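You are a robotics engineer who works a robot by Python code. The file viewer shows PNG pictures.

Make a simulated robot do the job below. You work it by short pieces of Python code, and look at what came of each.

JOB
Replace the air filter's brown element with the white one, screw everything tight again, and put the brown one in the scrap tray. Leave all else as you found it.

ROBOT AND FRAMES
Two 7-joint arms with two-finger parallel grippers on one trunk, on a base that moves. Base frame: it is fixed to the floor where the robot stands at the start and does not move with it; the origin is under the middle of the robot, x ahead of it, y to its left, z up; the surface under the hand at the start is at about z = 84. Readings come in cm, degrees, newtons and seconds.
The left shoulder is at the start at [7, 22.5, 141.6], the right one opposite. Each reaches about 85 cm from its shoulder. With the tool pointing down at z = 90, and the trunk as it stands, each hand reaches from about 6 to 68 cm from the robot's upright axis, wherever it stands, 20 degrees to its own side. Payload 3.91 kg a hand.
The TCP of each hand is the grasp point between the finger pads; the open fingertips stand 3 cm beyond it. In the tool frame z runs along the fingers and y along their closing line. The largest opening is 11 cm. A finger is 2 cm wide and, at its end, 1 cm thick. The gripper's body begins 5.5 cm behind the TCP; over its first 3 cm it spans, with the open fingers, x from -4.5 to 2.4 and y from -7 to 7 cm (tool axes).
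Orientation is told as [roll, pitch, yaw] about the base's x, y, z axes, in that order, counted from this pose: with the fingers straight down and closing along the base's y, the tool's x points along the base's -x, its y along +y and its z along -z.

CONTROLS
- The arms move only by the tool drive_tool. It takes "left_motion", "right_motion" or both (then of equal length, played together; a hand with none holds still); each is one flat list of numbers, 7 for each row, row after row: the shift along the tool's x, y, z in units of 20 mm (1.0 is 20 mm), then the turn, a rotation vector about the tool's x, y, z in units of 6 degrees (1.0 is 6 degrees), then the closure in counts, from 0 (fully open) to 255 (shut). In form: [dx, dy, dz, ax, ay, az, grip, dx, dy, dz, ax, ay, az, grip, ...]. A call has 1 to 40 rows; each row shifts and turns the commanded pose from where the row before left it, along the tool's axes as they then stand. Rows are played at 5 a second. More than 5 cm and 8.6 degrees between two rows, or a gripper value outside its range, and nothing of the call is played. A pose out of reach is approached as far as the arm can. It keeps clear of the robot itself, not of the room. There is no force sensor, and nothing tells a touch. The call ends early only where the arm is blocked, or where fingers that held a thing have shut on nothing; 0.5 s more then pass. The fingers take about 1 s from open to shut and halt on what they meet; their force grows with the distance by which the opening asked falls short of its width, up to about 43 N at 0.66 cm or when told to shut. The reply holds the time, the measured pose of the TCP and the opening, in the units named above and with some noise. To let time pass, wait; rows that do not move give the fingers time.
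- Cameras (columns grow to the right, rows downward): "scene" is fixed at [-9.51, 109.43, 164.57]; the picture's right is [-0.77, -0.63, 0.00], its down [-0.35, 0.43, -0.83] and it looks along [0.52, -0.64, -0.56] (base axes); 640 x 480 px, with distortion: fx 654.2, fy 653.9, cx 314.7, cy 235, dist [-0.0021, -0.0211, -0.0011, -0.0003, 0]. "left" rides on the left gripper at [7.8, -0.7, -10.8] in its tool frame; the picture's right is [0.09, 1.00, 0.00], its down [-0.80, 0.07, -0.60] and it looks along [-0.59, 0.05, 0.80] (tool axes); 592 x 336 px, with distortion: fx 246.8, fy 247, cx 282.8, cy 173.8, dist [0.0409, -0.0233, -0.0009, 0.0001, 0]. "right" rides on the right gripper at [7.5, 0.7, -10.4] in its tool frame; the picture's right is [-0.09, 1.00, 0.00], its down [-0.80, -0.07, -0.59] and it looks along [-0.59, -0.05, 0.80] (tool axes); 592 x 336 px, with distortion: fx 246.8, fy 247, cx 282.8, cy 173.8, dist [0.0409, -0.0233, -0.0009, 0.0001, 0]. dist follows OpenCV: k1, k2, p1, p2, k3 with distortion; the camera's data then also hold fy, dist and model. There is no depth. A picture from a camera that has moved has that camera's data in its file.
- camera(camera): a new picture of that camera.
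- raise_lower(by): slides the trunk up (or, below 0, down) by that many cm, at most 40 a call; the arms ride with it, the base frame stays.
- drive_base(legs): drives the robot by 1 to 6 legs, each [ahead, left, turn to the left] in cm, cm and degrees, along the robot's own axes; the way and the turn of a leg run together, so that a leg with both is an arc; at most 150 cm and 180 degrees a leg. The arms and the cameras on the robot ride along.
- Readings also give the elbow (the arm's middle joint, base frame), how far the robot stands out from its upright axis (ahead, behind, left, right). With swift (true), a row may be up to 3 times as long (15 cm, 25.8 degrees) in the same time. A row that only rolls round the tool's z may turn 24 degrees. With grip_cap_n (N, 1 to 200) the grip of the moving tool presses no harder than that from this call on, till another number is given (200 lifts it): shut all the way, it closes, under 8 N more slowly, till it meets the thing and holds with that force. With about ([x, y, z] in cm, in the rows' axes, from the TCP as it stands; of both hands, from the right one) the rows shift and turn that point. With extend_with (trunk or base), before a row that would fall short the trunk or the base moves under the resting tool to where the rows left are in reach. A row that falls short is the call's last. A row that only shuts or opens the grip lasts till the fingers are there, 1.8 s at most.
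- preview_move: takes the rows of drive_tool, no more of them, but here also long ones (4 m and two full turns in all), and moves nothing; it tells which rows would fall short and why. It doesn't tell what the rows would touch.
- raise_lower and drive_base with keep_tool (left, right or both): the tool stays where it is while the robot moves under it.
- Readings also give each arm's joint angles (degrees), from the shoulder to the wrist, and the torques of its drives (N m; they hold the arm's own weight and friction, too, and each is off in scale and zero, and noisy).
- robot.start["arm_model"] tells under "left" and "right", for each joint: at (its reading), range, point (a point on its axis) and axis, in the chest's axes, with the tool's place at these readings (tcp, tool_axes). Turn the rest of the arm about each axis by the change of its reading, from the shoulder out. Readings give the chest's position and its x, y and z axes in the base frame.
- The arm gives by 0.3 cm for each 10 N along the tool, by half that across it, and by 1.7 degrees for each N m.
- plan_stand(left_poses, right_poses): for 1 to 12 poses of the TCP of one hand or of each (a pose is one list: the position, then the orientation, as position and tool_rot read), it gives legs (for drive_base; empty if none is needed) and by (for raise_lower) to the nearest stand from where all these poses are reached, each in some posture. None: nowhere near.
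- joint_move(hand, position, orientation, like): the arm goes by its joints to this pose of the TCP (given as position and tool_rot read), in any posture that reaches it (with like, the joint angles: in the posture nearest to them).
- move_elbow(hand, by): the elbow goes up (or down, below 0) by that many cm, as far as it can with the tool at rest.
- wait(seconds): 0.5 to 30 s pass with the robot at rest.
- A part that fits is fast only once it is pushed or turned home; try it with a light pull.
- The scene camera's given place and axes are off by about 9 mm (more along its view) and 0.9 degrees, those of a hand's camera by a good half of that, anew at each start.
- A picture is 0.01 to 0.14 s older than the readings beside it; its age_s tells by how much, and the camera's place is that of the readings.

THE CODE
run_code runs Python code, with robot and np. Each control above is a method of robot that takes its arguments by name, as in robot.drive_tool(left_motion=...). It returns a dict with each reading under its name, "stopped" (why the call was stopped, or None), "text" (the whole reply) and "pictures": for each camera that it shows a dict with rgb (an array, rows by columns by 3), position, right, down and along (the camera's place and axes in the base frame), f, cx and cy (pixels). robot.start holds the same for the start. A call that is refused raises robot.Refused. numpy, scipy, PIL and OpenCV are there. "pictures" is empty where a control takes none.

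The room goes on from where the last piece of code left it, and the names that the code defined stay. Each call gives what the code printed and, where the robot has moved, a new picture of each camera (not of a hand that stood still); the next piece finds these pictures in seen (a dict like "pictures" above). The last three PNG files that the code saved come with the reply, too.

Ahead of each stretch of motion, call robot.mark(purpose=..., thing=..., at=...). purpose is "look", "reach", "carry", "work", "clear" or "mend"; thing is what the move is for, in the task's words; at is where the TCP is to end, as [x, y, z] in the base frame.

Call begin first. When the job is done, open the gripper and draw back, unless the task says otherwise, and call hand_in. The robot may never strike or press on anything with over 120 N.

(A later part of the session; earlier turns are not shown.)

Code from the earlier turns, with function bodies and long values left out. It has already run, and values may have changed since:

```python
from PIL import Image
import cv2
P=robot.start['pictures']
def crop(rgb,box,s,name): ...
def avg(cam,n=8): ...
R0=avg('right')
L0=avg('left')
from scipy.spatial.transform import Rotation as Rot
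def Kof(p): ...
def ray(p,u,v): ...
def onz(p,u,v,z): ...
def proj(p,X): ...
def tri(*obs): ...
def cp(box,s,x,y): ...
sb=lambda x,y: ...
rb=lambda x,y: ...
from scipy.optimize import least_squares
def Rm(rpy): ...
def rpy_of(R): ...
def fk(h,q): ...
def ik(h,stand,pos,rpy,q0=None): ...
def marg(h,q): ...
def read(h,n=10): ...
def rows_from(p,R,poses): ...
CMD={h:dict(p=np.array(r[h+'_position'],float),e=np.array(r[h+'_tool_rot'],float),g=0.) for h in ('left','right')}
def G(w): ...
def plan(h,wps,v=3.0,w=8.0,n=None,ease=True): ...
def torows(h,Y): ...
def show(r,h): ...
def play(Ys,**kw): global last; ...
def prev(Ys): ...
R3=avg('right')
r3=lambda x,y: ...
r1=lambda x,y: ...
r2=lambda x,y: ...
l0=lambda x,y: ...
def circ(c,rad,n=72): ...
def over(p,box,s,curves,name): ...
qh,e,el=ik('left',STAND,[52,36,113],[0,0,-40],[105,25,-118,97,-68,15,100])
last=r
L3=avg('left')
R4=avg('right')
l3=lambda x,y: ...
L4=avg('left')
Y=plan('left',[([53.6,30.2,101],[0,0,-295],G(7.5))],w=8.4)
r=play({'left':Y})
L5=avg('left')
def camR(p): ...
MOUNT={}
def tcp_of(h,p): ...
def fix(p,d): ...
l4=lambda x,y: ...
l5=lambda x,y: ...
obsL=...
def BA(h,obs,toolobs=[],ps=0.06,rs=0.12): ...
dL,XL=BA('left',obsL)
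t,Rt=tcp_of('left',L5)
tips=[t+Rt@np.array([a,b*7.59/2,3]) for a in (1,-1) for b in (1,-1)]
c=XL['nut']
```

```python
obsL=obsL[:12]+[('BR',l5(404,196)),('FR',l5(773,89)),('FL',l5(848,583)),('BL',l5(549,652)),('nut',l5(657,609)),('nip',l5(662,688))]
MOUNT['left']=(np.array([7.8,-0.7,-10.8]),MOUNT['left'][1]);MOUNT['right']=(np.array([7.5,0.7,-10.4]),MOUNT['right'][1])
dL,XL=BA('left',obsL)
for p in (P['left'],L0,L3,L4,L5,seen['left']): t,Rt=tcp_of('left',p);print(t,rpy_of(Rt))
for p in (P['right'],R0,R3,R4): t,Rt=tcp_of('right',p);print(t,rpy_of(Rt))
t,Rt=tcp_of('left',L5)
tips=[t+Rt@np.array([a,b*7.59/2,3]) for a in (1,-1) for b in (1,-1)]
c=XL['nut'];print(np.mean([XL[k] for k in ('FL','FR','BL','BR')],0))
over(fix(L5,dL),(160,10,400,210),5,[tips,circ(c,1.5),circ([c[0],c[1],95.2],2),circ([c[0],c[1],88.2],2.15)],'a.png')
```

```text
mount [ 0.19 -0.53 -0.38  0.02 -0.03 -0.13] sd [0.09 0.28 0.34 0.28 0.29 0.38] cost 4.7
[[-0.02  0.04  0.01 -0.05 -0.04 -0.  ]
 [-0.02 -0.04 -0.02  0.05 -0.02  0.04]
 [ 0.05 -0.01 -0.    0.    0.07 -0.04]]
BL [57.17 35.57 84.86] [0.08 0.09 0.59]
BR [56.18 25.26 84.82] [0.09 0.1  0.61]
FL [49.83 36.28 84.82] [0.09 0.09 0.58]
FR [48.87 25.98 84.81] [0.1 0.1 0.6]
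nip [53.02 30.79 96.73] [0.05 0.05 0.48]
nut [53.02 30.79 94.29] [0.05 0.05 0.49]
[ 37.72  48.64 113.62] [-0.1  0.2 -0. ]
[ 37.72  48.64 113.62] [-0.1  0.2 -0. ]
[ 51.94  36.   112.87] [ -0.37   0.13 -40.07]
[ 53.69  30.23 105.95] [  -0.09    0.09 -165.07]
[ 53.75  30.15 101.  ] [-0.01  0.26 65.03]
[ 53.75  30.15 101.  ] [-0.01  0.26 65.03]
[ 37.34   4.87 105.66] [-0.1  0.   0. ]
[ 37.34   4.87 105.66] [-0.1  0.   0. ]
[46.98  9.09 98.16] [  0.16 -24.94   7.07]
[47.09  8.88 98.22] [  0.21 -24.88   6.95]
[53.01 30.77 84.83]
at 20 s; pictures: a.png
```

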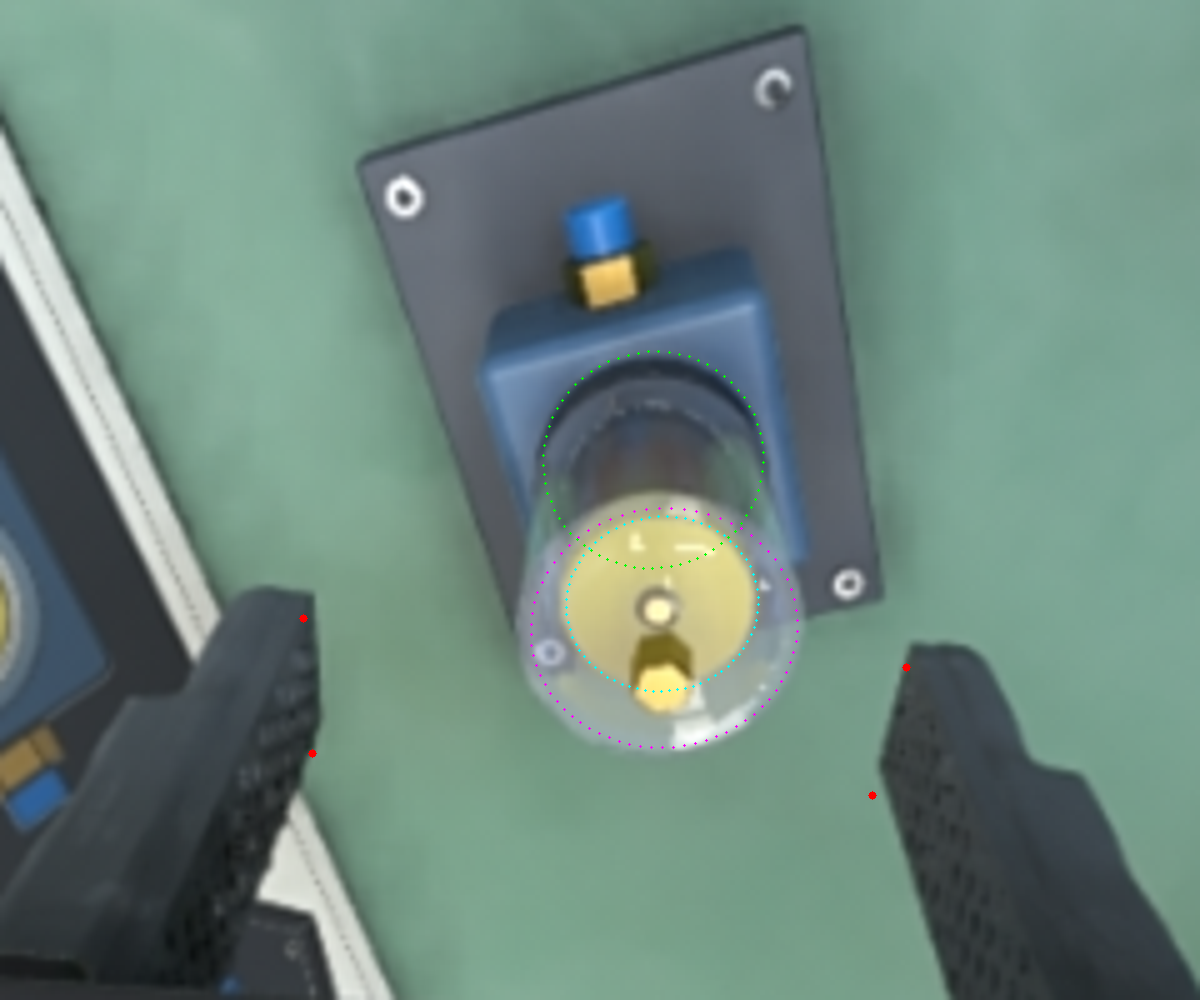

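```python
toolL=[((1,-7.59/2,3),l5(313,594)),((-1,-7.59/2,3),l5(321,718)),((1,7.59/2,3),l5(910,645)),((-1,7.59/2,3),l5(880,765)),
((1,-8.89/2,3),l4(261,589)),((-1,-8.89/2,3),l4(272,718)),((1,8.89/2,3),l4(958,650)),((-1,8.89/2,3),l4(925,770))]
dL,XL=BA('left',obsL,toolL)
print(last['pictures'].keys())
if 'left' in last['pictures']:
    p=last['pictures']['left'];Rt=Rm(last['left_tool_rot']);print(Rt.T@(p['position']-last['left_position']))
c=XL['nut']
over(fix(L5,dL),(160,10,400,210),5,[tips,circ(c,1.5),circ([c[0],c[1],c[2]+1.4],2.05),circ([c[0],c[1],c[2]-5.6],2.2)],'a.png')
# pose of the waiting right camera and scene camera from the same points
def pnp(p,pairs,ps=0.5,rs=0.6):
    f=lambda d:np.r_[np.concatenate([(proj(fix(p,d),X)[0]-uv)/0.4 for X,uv in pairs]),d/[ps,ps,ps,rs,rs,rs]]
    s=least_squares(f,np.zeros(6));print('pnp',s.x,round(s.cost,1));return s.x
R5=avg('right');crop(R5['rgb'],(390,30,592,250),5,'b.png')
```

```text
mount [ 0.1  -0.13 -0.57  0.1   0.04 -0.24] sd [0.06 0.08 0.1  0.25 0.21 0.25] cost 9.8
[[-0.02  0.04  0.02 -0.05 -0.01  0.01]
 [ 0.01 -0.07 -0.02  0.09  0.    0.05]
 [ 0.1   0.   -0.02  0.01  0.12 -0.04]]
BL [57.11 35.53 85.68] [0.07 0.08 0.29]
BR [56.16 25.37 85.68] [0.07 0.07 0.3 ]
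FL [49.88 36.21 85.62] [0.07 0.08 0.28]
FR [48.96 26.05 85.65] [0.08 0.07 0.3 ]
nip [53.04 30.79 97.43] [0.05 0.05 0.12]
nut [53.04 30.8  95.02] [0.05 0.05 0.14]
dict_keys([])
at 20 s; pictures: a.png, b.png
```

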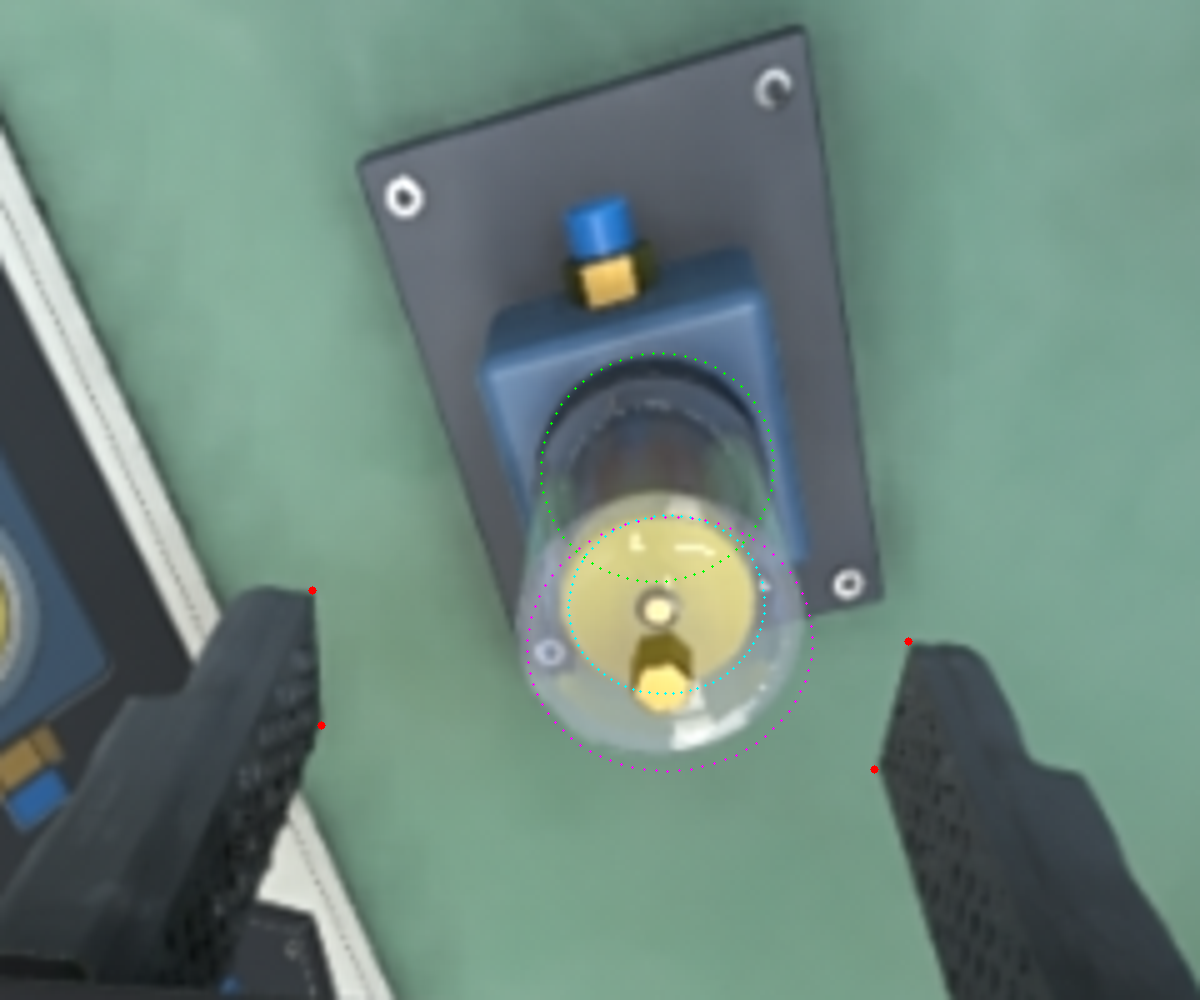

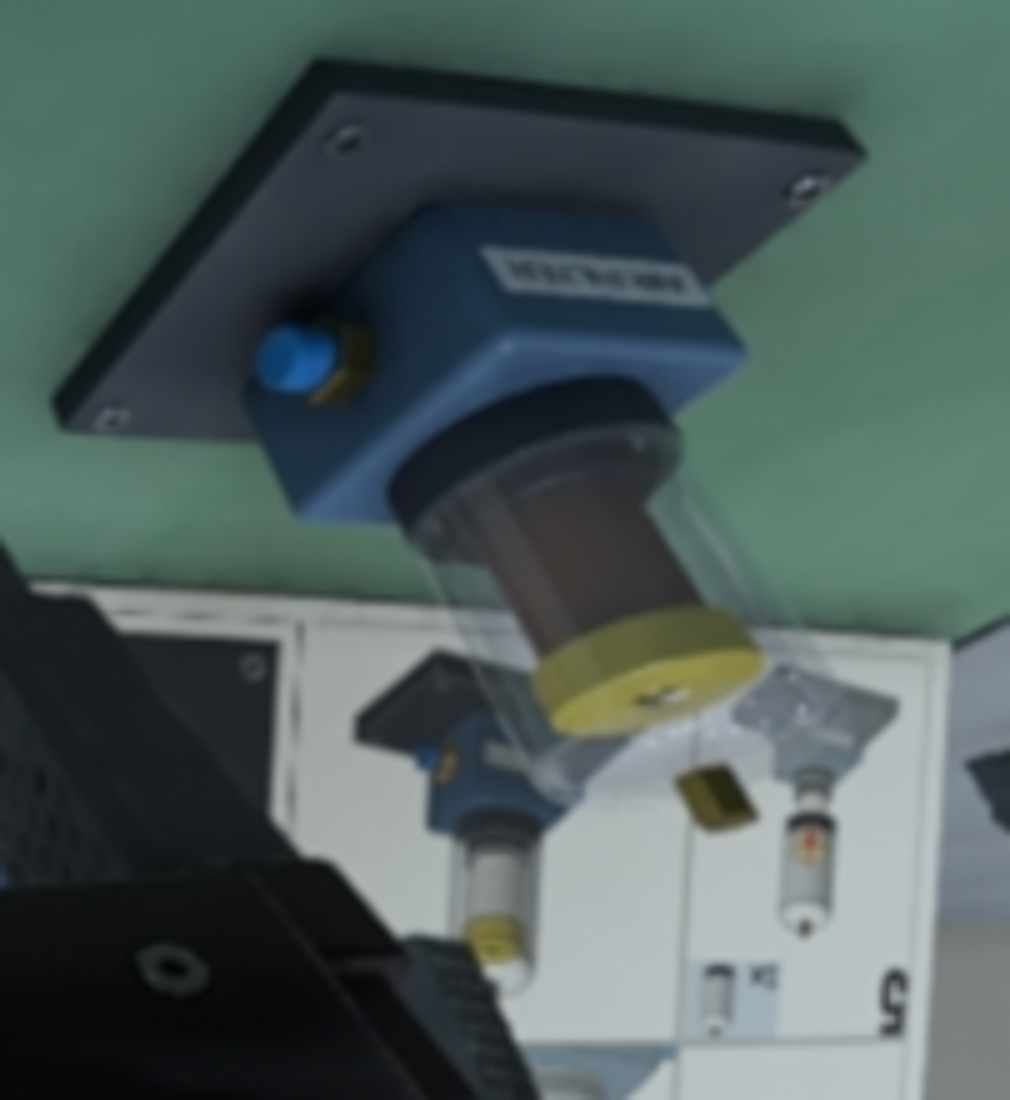

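```python
AX=np.array([53.03,30.79])
robot.mark(purpose='reach',thing='air filter bowl',at=[53.03,30.79,95.2])
Y=plan('left',[([*AX,98.5],[0,0,-305],G(6.5)),([*AX,95.2],[0,0,-318],G(5.6))],v=1.5);prev({'left':Y});r=play({'left':Y})
L6=avg('left');R6=avg('right')
def grip(h,g,**kw):
    c=CMD[h];return play({h:np.array([np.r_[c['p'],c['e'],g]])},**kw)
r=grip('left',255,grip_cap_n=35)
L7=avg('left');R7=avg('right');S7=avg('scene')
def side(ims,box,s,name):
    Image.fromarray(np.hstack([np.array(Image.fromarray(p['rgb']).crop(box).resize((int((box[2]-box[0])*s),int((box[3]-box[1])*s)),Image.BICUBIC)) for p in ims])).save(name)
side([L6,L7],(200,40,380,240),4,'a.png');side([R6,R7],(420,60,580,240),4.5,'b.png');crop(S7['rgb'],(280,190,370,320),8,'c.png')
```

```text
every row is in reach
left t 21.8 pos [52.95, 30.69, 95.18] rot [-0.2, 0.1, 42.1] w 5.77 stop None 
   q [111.6, 15.1, -137.4, 96.8, -46.6, 16.0, -161.9] tau [20.29, 1.37, 4.34, -4.34, -0.21, 0.02, -0.17] chest [8.71, 9.74, 130.38]
left t 23.0 pos [53.0, 30.85, 95.17] rot [0.0, 0.1, 42.0] w 4.2 stop None 
   q [111.6, 15.0, -137.5, 96.9, -46.7, 16.1, -161.9] tau [21.3, 1.67, 5.06, -4.66, 0.06, 0.05, -0.15] chest [8.7, 9.77, 130.38]
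at 23 s; pictures: scene, left, a.png, b.png, c.png
```

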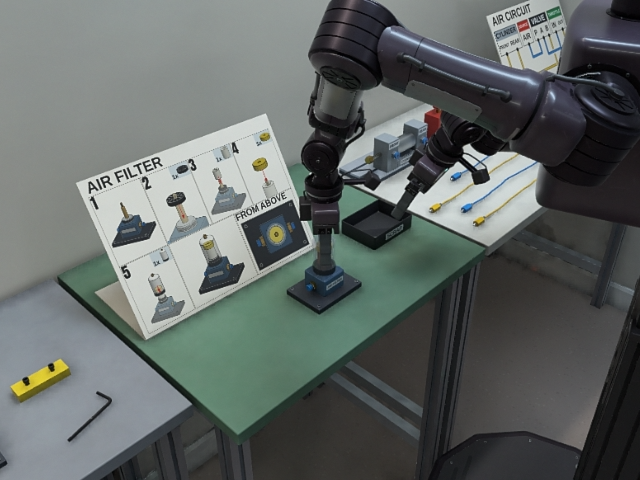

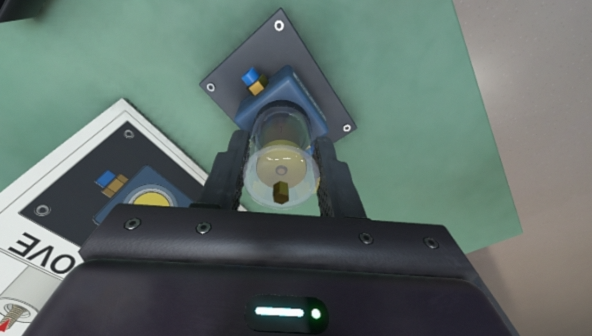

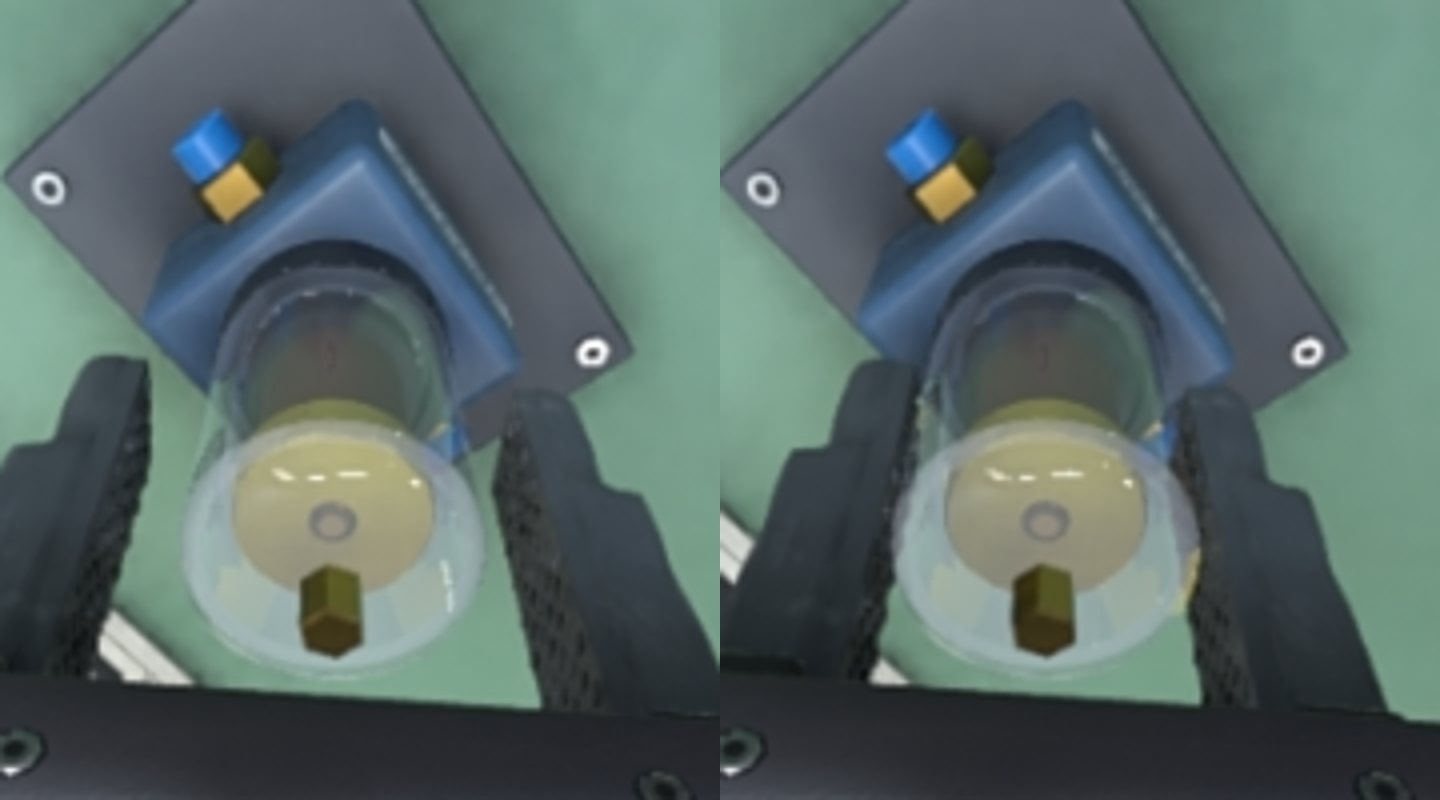

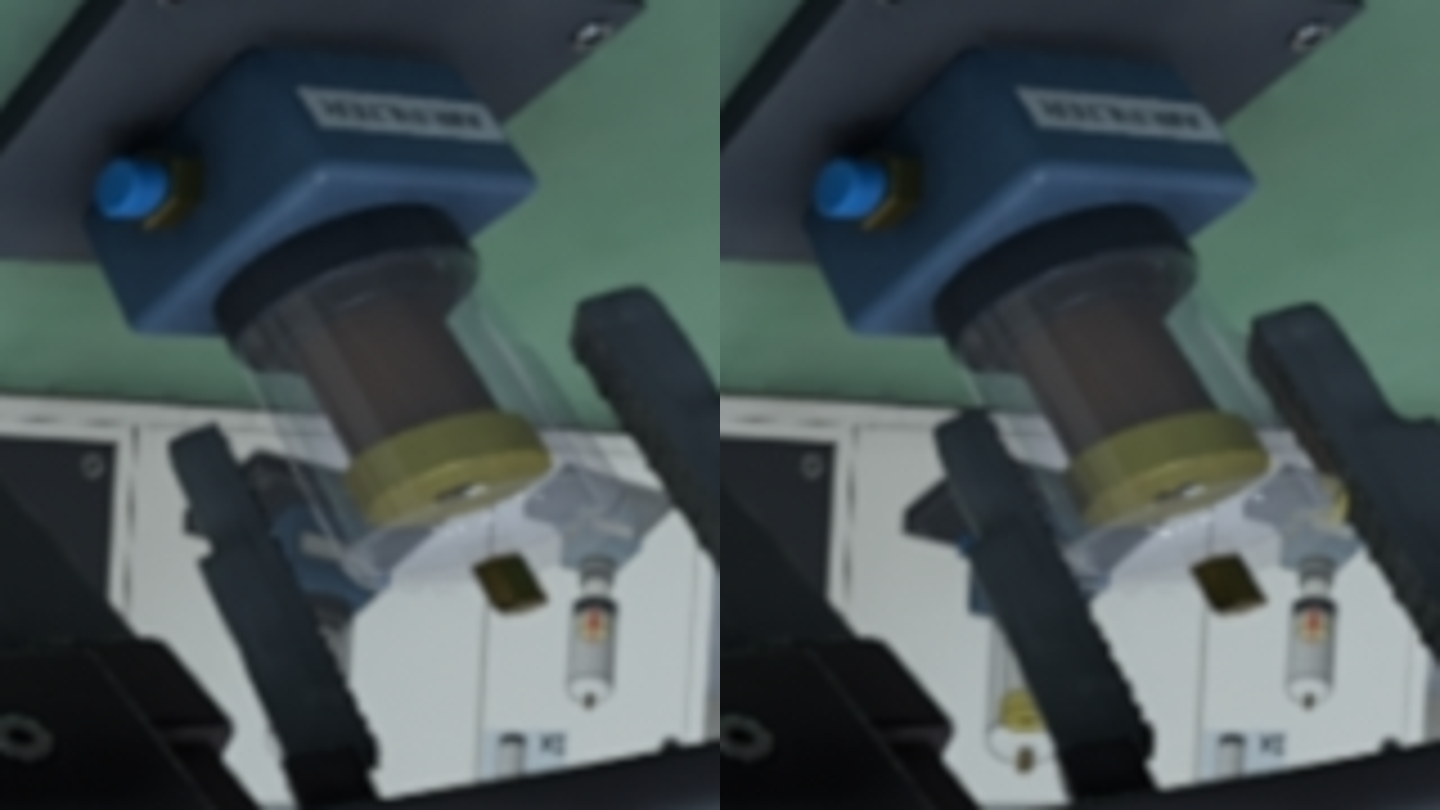

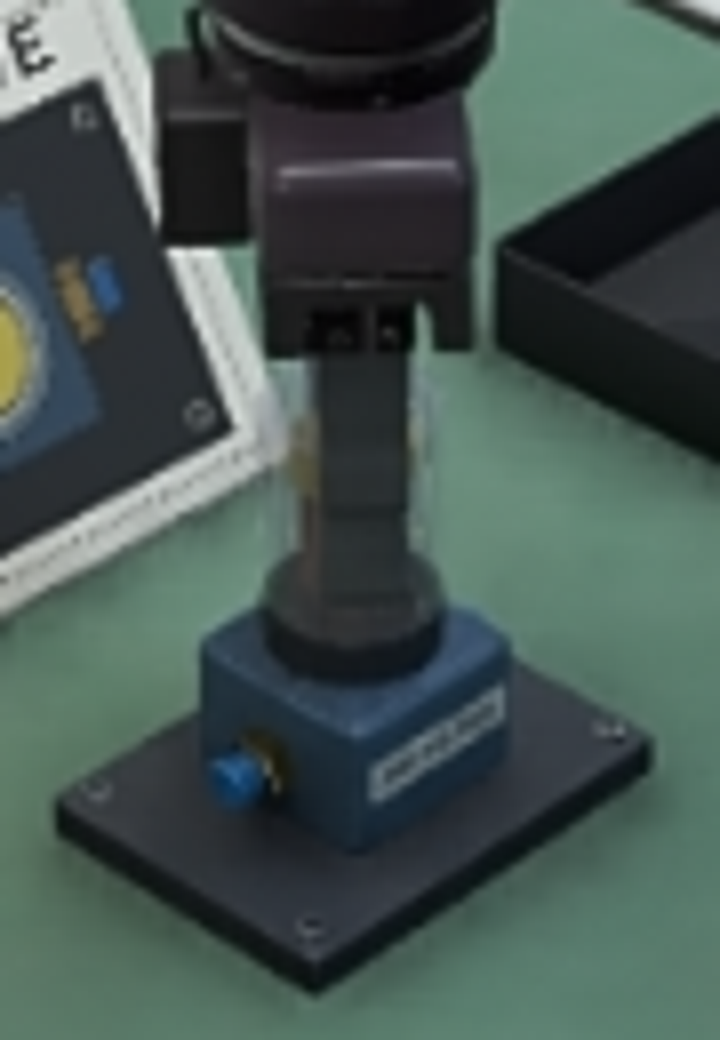

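```python
def turn(h,deg,dz=0,rate=8.4,**kw):
    c=CMD[h]
    if rate<=8.5:
        Y=plan(h,[(c['p']+[0,0,dz],c['e']+[0,0,deg],c['g'])],w=rate)
    else:
        s=np.sign(deg);n=int(np.ceil((abs(deg)-16)/rate));st=np.r_[8,np.full(n,(abs(deg)-16)/n),8]*s
        z=np.r_[dz/2,np.zeros(n),dz/2]
        Y=np.array([np.r_[c['p']+[0,0,b],c['e']+[0,0,a],c['g']] for a,b in zip(np.cumsum(st),np.cumsum(z))])
    return play({h:Y},**kw)
robot.mark(purpose='work',thing='air filter bowl (unscrew)',at=[53.03,30.79,95.5])
r=turn('left',60,0.04,rate=6)
L8=avg('left');R8=avg('right')
side([L7,L8],(190,0,390,240),3.6,'a.png');side([R7,R8],(420,60,580,240),4.5,'b.png')
```

```text
left t 25.5 pos [53.04, 30.75, 95.27] rot [0.2, 0.1, 101.8] w 4.2 stop None 
   q [102.0, 22.0, -123.4, 94.1, -60.4, 9.1, -110.2] tau [20.17, 2.33, 4.71, -4.62, -0.13, -0.49, -0.1] chest [8.59, 9.65, 130.52]
at 25 s; pictures: scene, left, a.png, b.png
```

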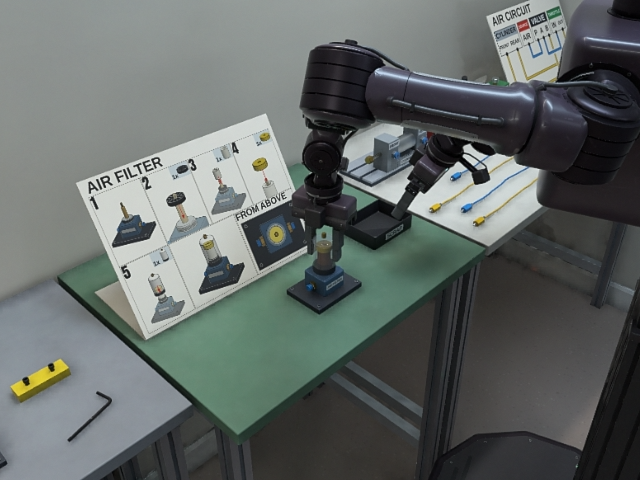

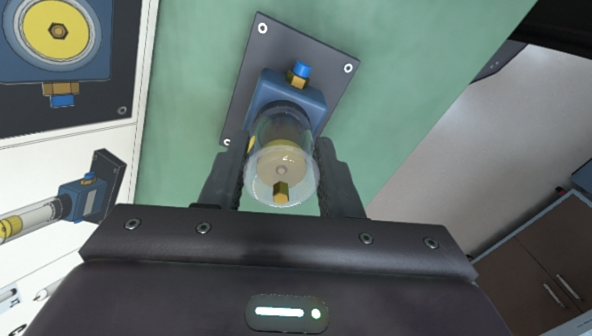

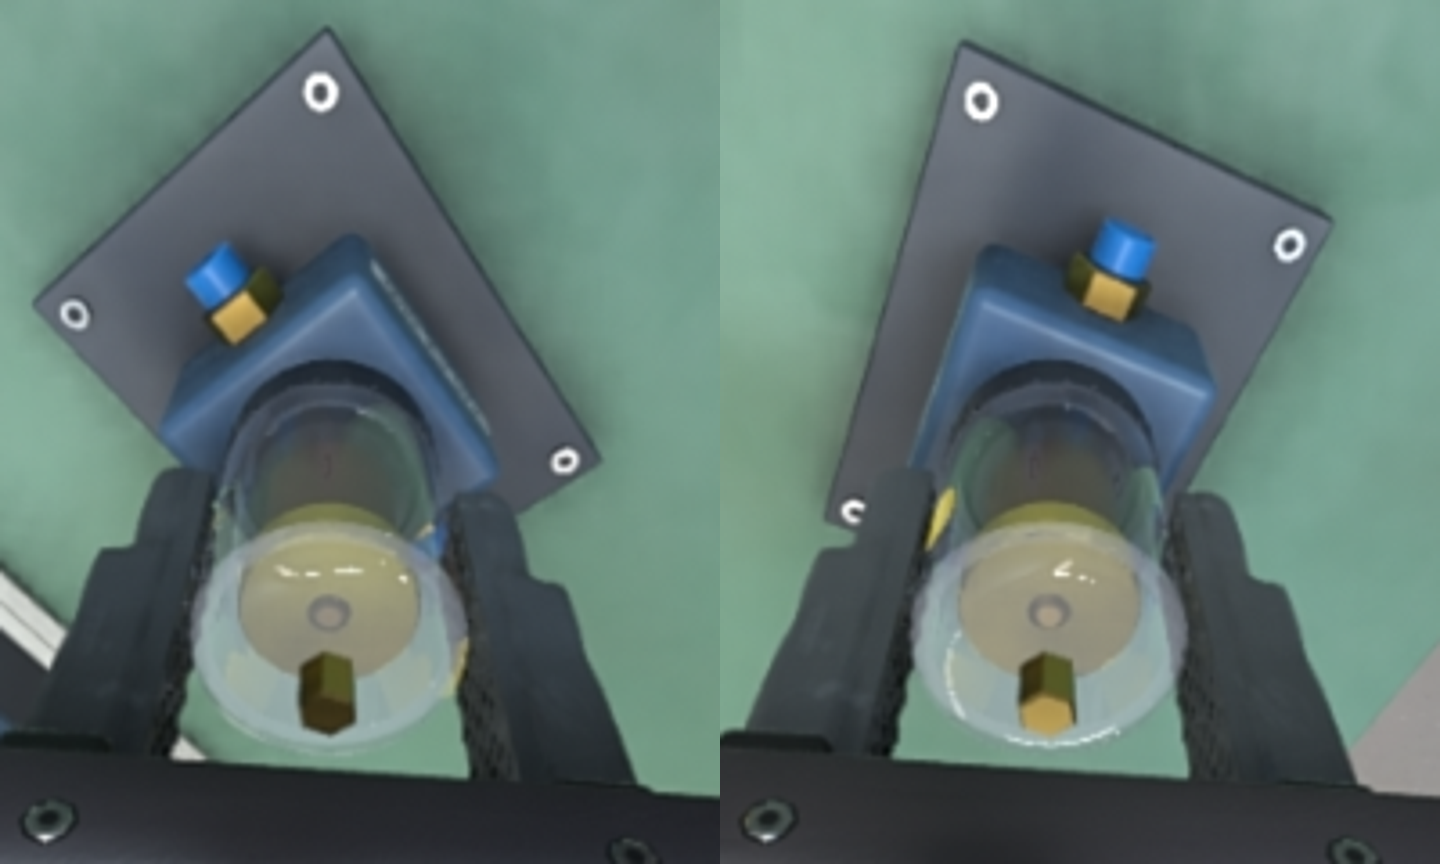

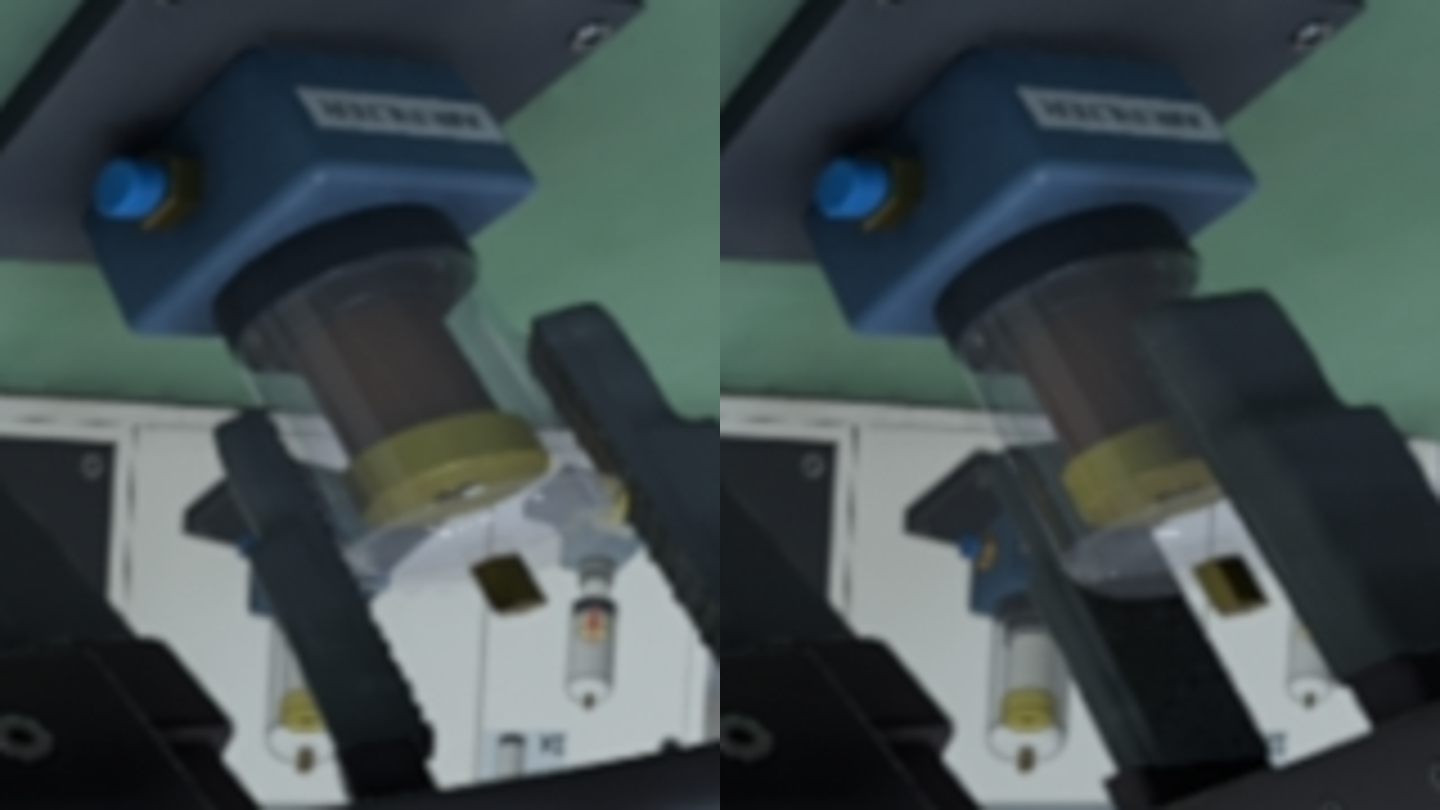

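```python
r=turn('left',275,0.3,rate=18)
L9=avg('left');R9=avg('right')
side([L7,L9],(190,0,390,240),3.6,'a.png');side([R7,R9],(420,60,580,240),4.5,'b.png')
def shift(a,b,box):
    A=cv2.cvtColor(a['rgb'],cv2.COLOR_RGB2GRAY).astype(np.float32);B=cv2.cvtColor(b['rgb'],cv2.COLOR_RGB2GRAY).astype(np.float32)
    x0,y0,x1,y1=box;m=12;s=8
    t=cv2.resize(A[y0:y1,x0:x1],None,fx=s,fy=s,interpolation=cv2.INTER_CUBIC);w=cv2.resize(B[y0-m:y1+m,x0-m:x1+m],None,fx=s,fy=s,interpolation=cv2.INTER_CUBIC)
    _,q,_,l=cv2.minMaxLoc(cv2.matchTemplate(w,t,cv2.TM_CCOEFF_NORMED));return np.array(l)/s-m,round(q,2)
print('block',shift(R7,R9,(440,70,540,100)),'nipple',shift(R7,R9,(522,180,544,199)),'collar',shift(R7,R9,(485,104,520,122)))
print(np.diff(proj(R7,[[*AX,96.5],[*AX,97.5]]),axis=0),np.diff(proj(R7,[[*AX,89],[*AX,90]]),axis=0))
```

```text
left t 29.2 pos [52.89, 30.79, 95.52] rot [0.1, 0.1, 17.4] w 4.2 stop None 
   q [89.3, 27.2, -104.8, 91.5, -74.9, -1.0, 158.4] tau [23.07, 2.73, 6.88, -2.99, 0.36, -0.77, -0.13] chest [8.57, 9.69, 130.41]
block (array([ 0.12, -0.12]), 1.0) nipple (array([1.38, 1.62]), 0.96) collar (array([0.75, 1.  ]), 0.97)
[[ 6.81 11.46]] [[5.08 8.25]]
at 29 s; pictures: scene, left, a.png, b.png
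```

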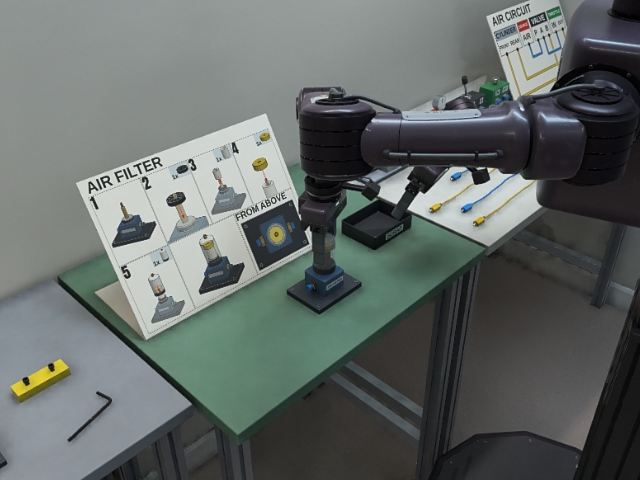

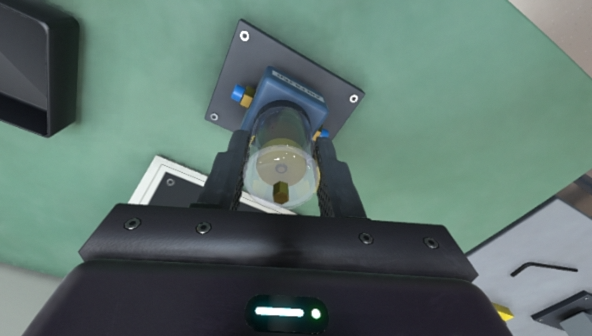

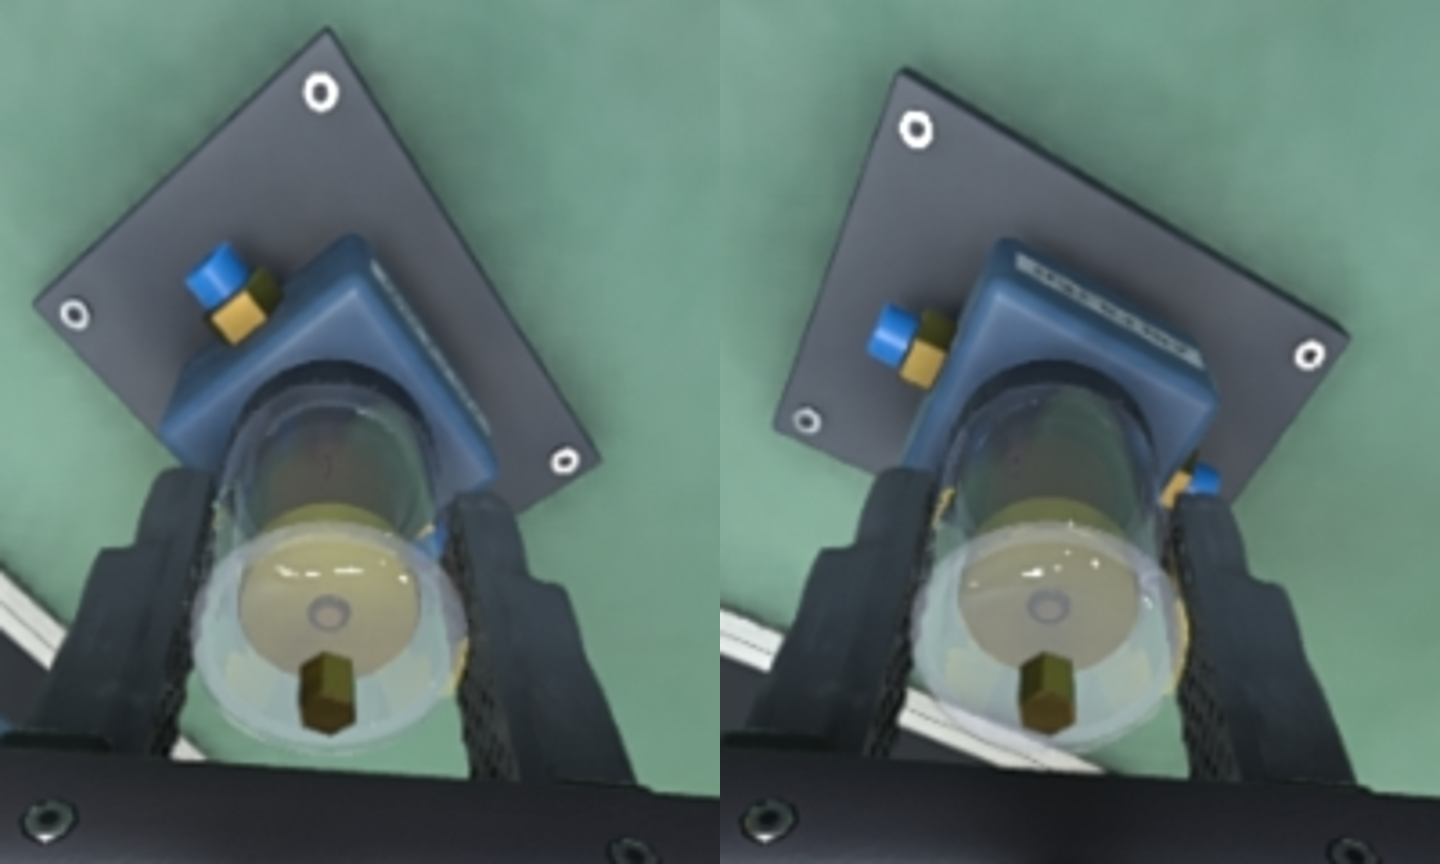

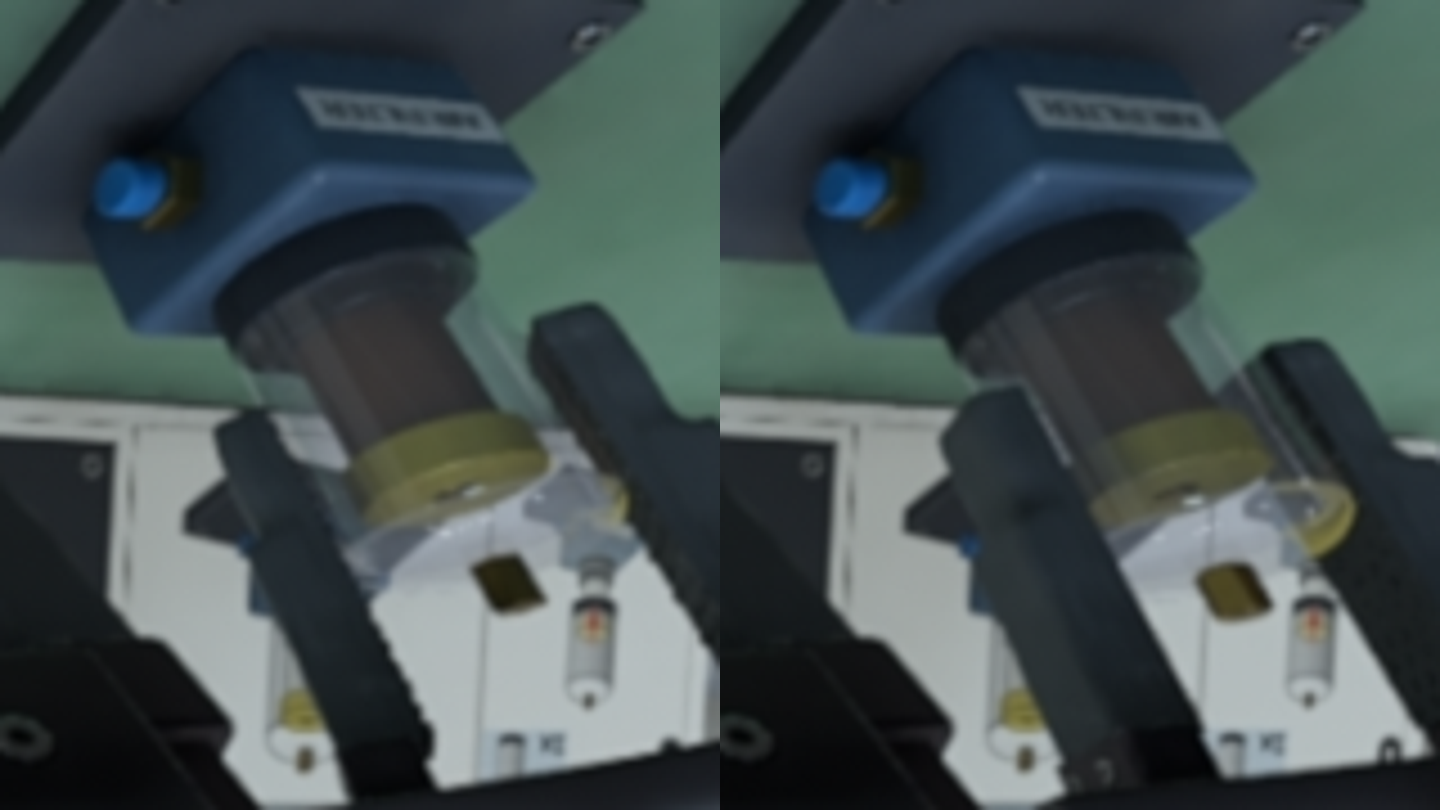

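```python
def regrip(h,deg,wopen,dz=0,**kw):
    grip(h,G(wopen));turn(h,deg,dz,rate=23);return grip(h,255,**kw)
r=regrip('left',-335,5.6,dz=-0.19)
L10=avg('left');R10=avg('right')
r=turn('left',335,0.36,rate=18)
L11=avg('left');R11=avg('right')
side([L10,L11],(190,0,390,240),3.6,'a.png');side([R10,R11],(420,60,580,240),4.5,'b.png')
for Rr in (R10,R11): print('block',shift(R7,Rr,(440,70,540,100)),'nipple',shift(R7,Rr,(522,180,544,199)),'collar',shift(R7,Rr,(485,104,520,122)))
```

```text
left t 30.0 pos [53.11, 30.87, 95.63] rot [0.0, 0.3, 17.2] w 5.63 stop None 
   q [89.4, 27.1, -104.7, 91.2, -75.0, -0.9, 158.1] tau [21.14, 1.91, 6.06, -1.26, -0.25, -0.03, -0.23] chest [8.63, 9.73, 130.42]
left t 33.6 pos [52.95, 30.7, 95.31] rot [0.1, 0.1, 42.2] w 5.63 stop None 
   q [108.2, 17.8, -132.5, 95.7, -51.9, 13.7, -165.0] tau [20.33, 1.33, 4.85, -4.01, -0.27, 0.1, -0.12] chest [8.51, 9.73, 130.58]
left t 34.5 pos [52.92, 30.73, 95.34] rot [0.2, 0.1, 42.2] w 4.19 stop None 
   q [108.2, 17.7, -132.5, 95.6, -52.0, 13.8, -165.0] tau [20.35, 1.81, 4.94, -3.6, 0.21, -0.06, -0.14] chest [8.46, 9.74, 130.58]
left t 38.9 pos [53.01, 30.86, 95.53] rot [0.1, 0.1, 17.0] w 4.19 stop None 
   q [90.4, 26.9, -106.6, 91.9, -73.6, -0.3, 158.7] tau [24.38, 2.18, 7.39, -1.76, -0.34, -0.09, -0.09] chest [8.83, 9.79, 130.48]
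block (array([-0.25,  0.12]), 1.0) nipple (array([1.  , 1.88]), 0.94) collar (array([0.38, 1.25]), 0.97)
block (array([ 0.75, -0.38]), 0.99) nipple (array([3.38, 3.62]), 0.98) collar (array([0.38, 2.  ]), 0.91)
at 39 s; pictures: scene, a.png, b.png
```

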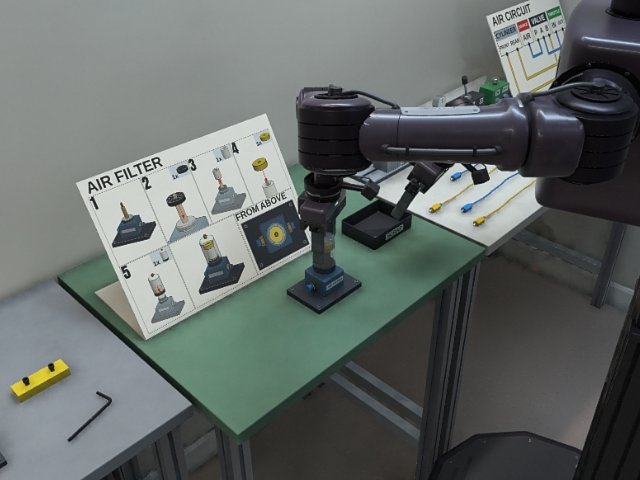

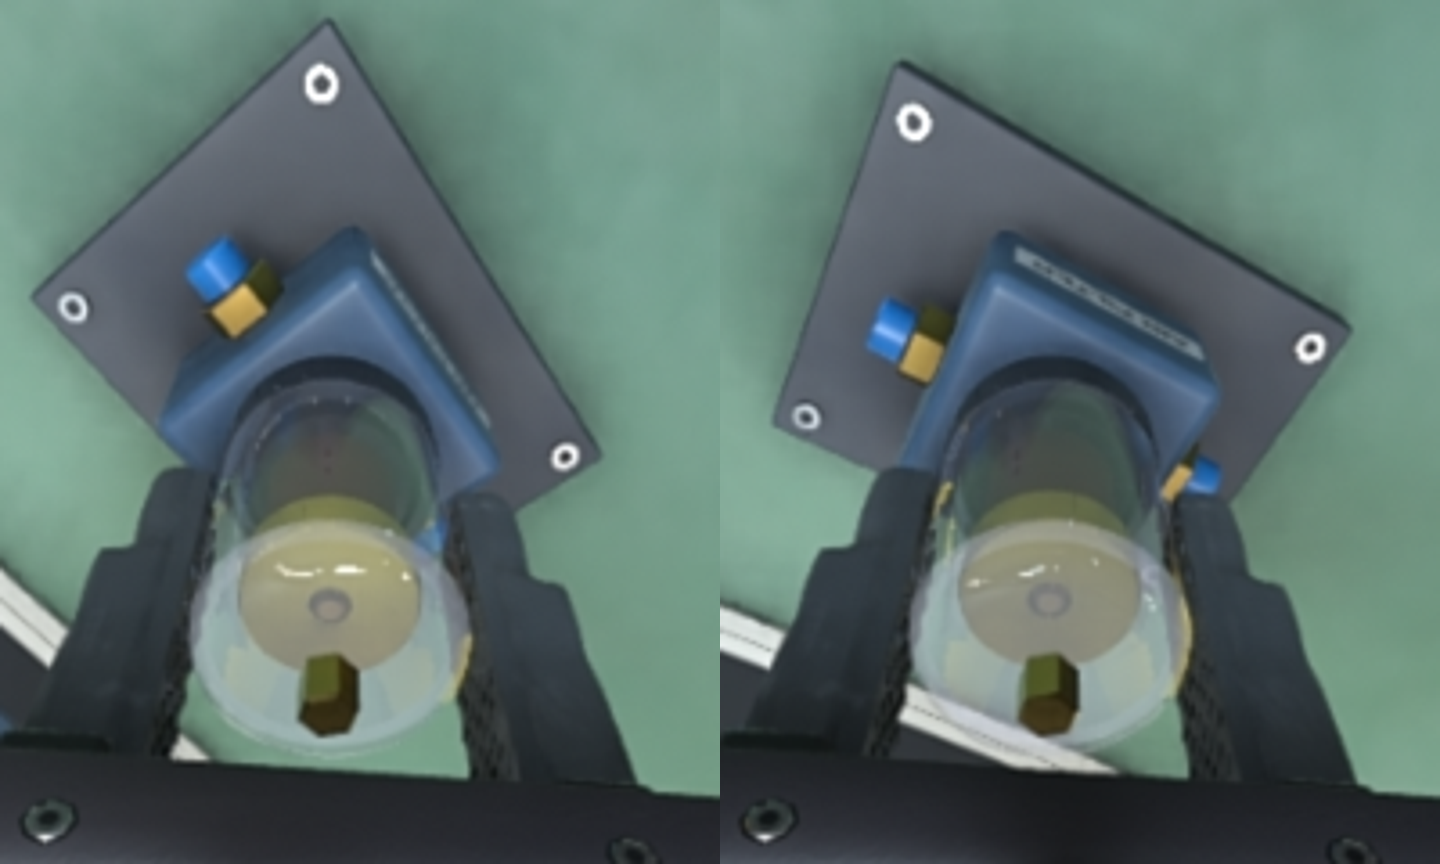

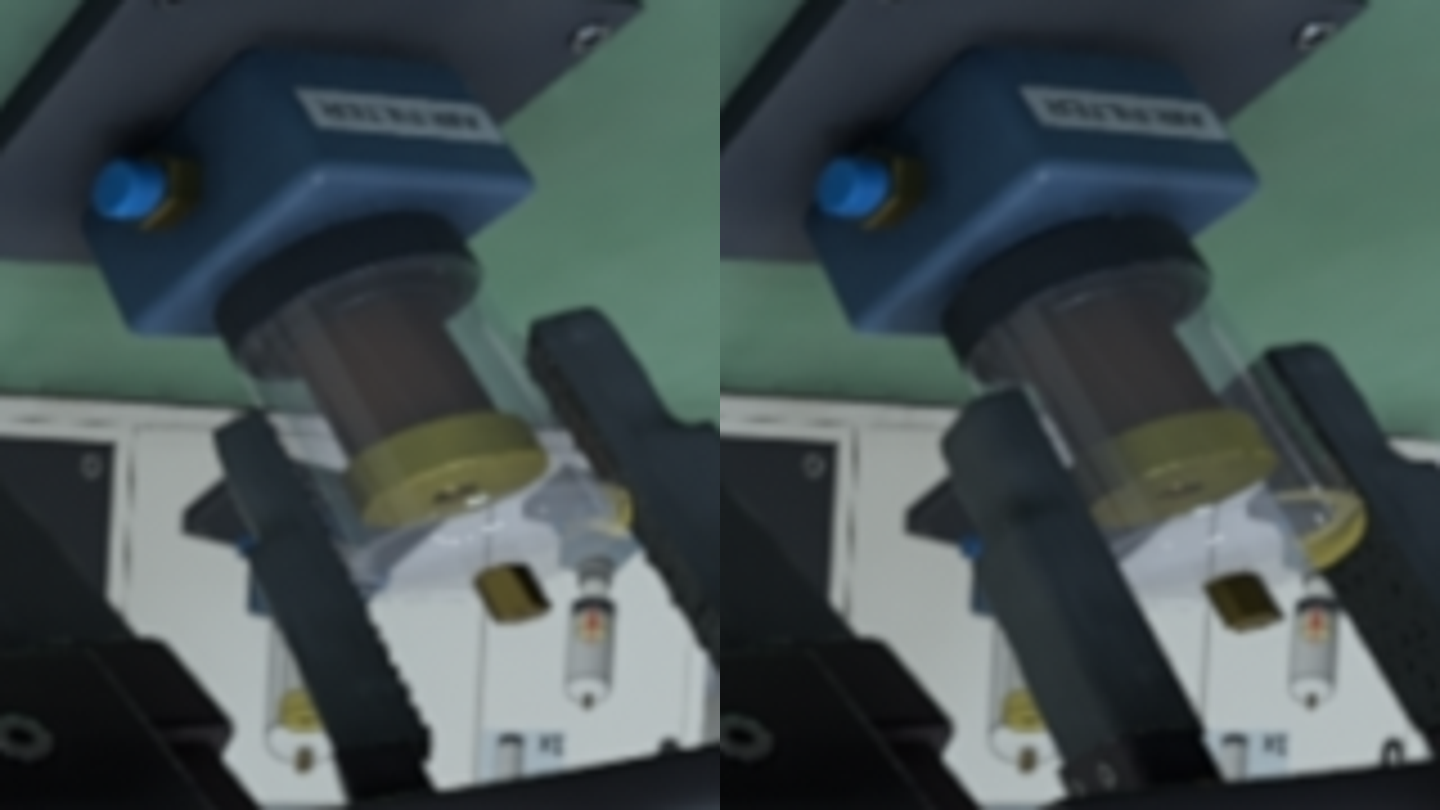

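```python
r=regrip('left',-335,5.6,dz=-0.15)
L10=avg('left');R10=avg('right')
r=turn('left',335,0.45,rate=18)
L11=avg('left');R11=avg('right')
side([L10,L11],(190,0,390,240),3.6,'a.png');side([R10,R11],(420,60,580,240),4.5,'b.png')
for Rr in (R10,R11): print('block',shift(R7,Rr,(440,70,540,100)),'nipple',shift(R7,Rr,(522,180,544,199)),'collar',shift(R7,Rr,(485,104,520,122)))
print(CMD['left'])
```

```text
left t 39.8 pos [53.0, 30.76, 95.82] rot [0.1, 0.1, 17.0] w 5.59 stop None 
   q [90.6, 26.7, -106.4, 91.7, -73.9, 0.0, 158.7] tau [20.5, 1.11, 5.69, -1.46, -0.18, 0.08, -0.17] chest [8.65, 9.72, 130.56]
left t 43.4 pos [53.23, 30.78, 95.48] rot [0.0, 0.0, 42.1] w 5.59 stop None 
   q [108.4, 17.7, -132.4, 95.6, -52.2, 13.8, -165.1] tau [20.5, 2.18, 4.8, -3.49, -0.12, -0.07, -0.13] chest [8.64, 9.6, 130.56]
left t 44.3 pos [53.08, 30.75, 95.6] rot [0.2, 0.0, 42.1] w 4.22 stop None 
   q [108.4, 17.7, -132.4, 95.5, -52.4, 14.0, -165.1] tau [21.8, 0.83, 5.75, -4.51, 0.26, 0.01, -0.18] chest [8.59, 9.76, 130.53]
left t 48.7 pos [53.21, 30.87, 95.65] rot [0.2, -0.1, 17.0] w 4.22 stop None 
   q [90.2, 26.8, -106.1, 91.8, -74.1, -0.7, 158.8] tau [23.32, 1.0, 8.14, -0.86, -0.03, 0.21, -0.15] chest [8.75, 9.76, 130.72]
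block (array([-0.62,  0.25]), 1.0) nipple (array([1.25, 4.  ]), 0.99) collar (array([-1.  ,  2.25]), 0.91)
block (array([ 0.12, -0.25]), 1.0) nipple (array([4.  , 5.75]), 0.97) collar (array([-1.38,  2.62]), 0.75)
{'p': array([53.03, 30.79, 96.01]), 'e': array([ 0.,  0., 17.]), 'g': np.float64(255.0)}
at 49 s; pictures: scene, a.png, b.png
```

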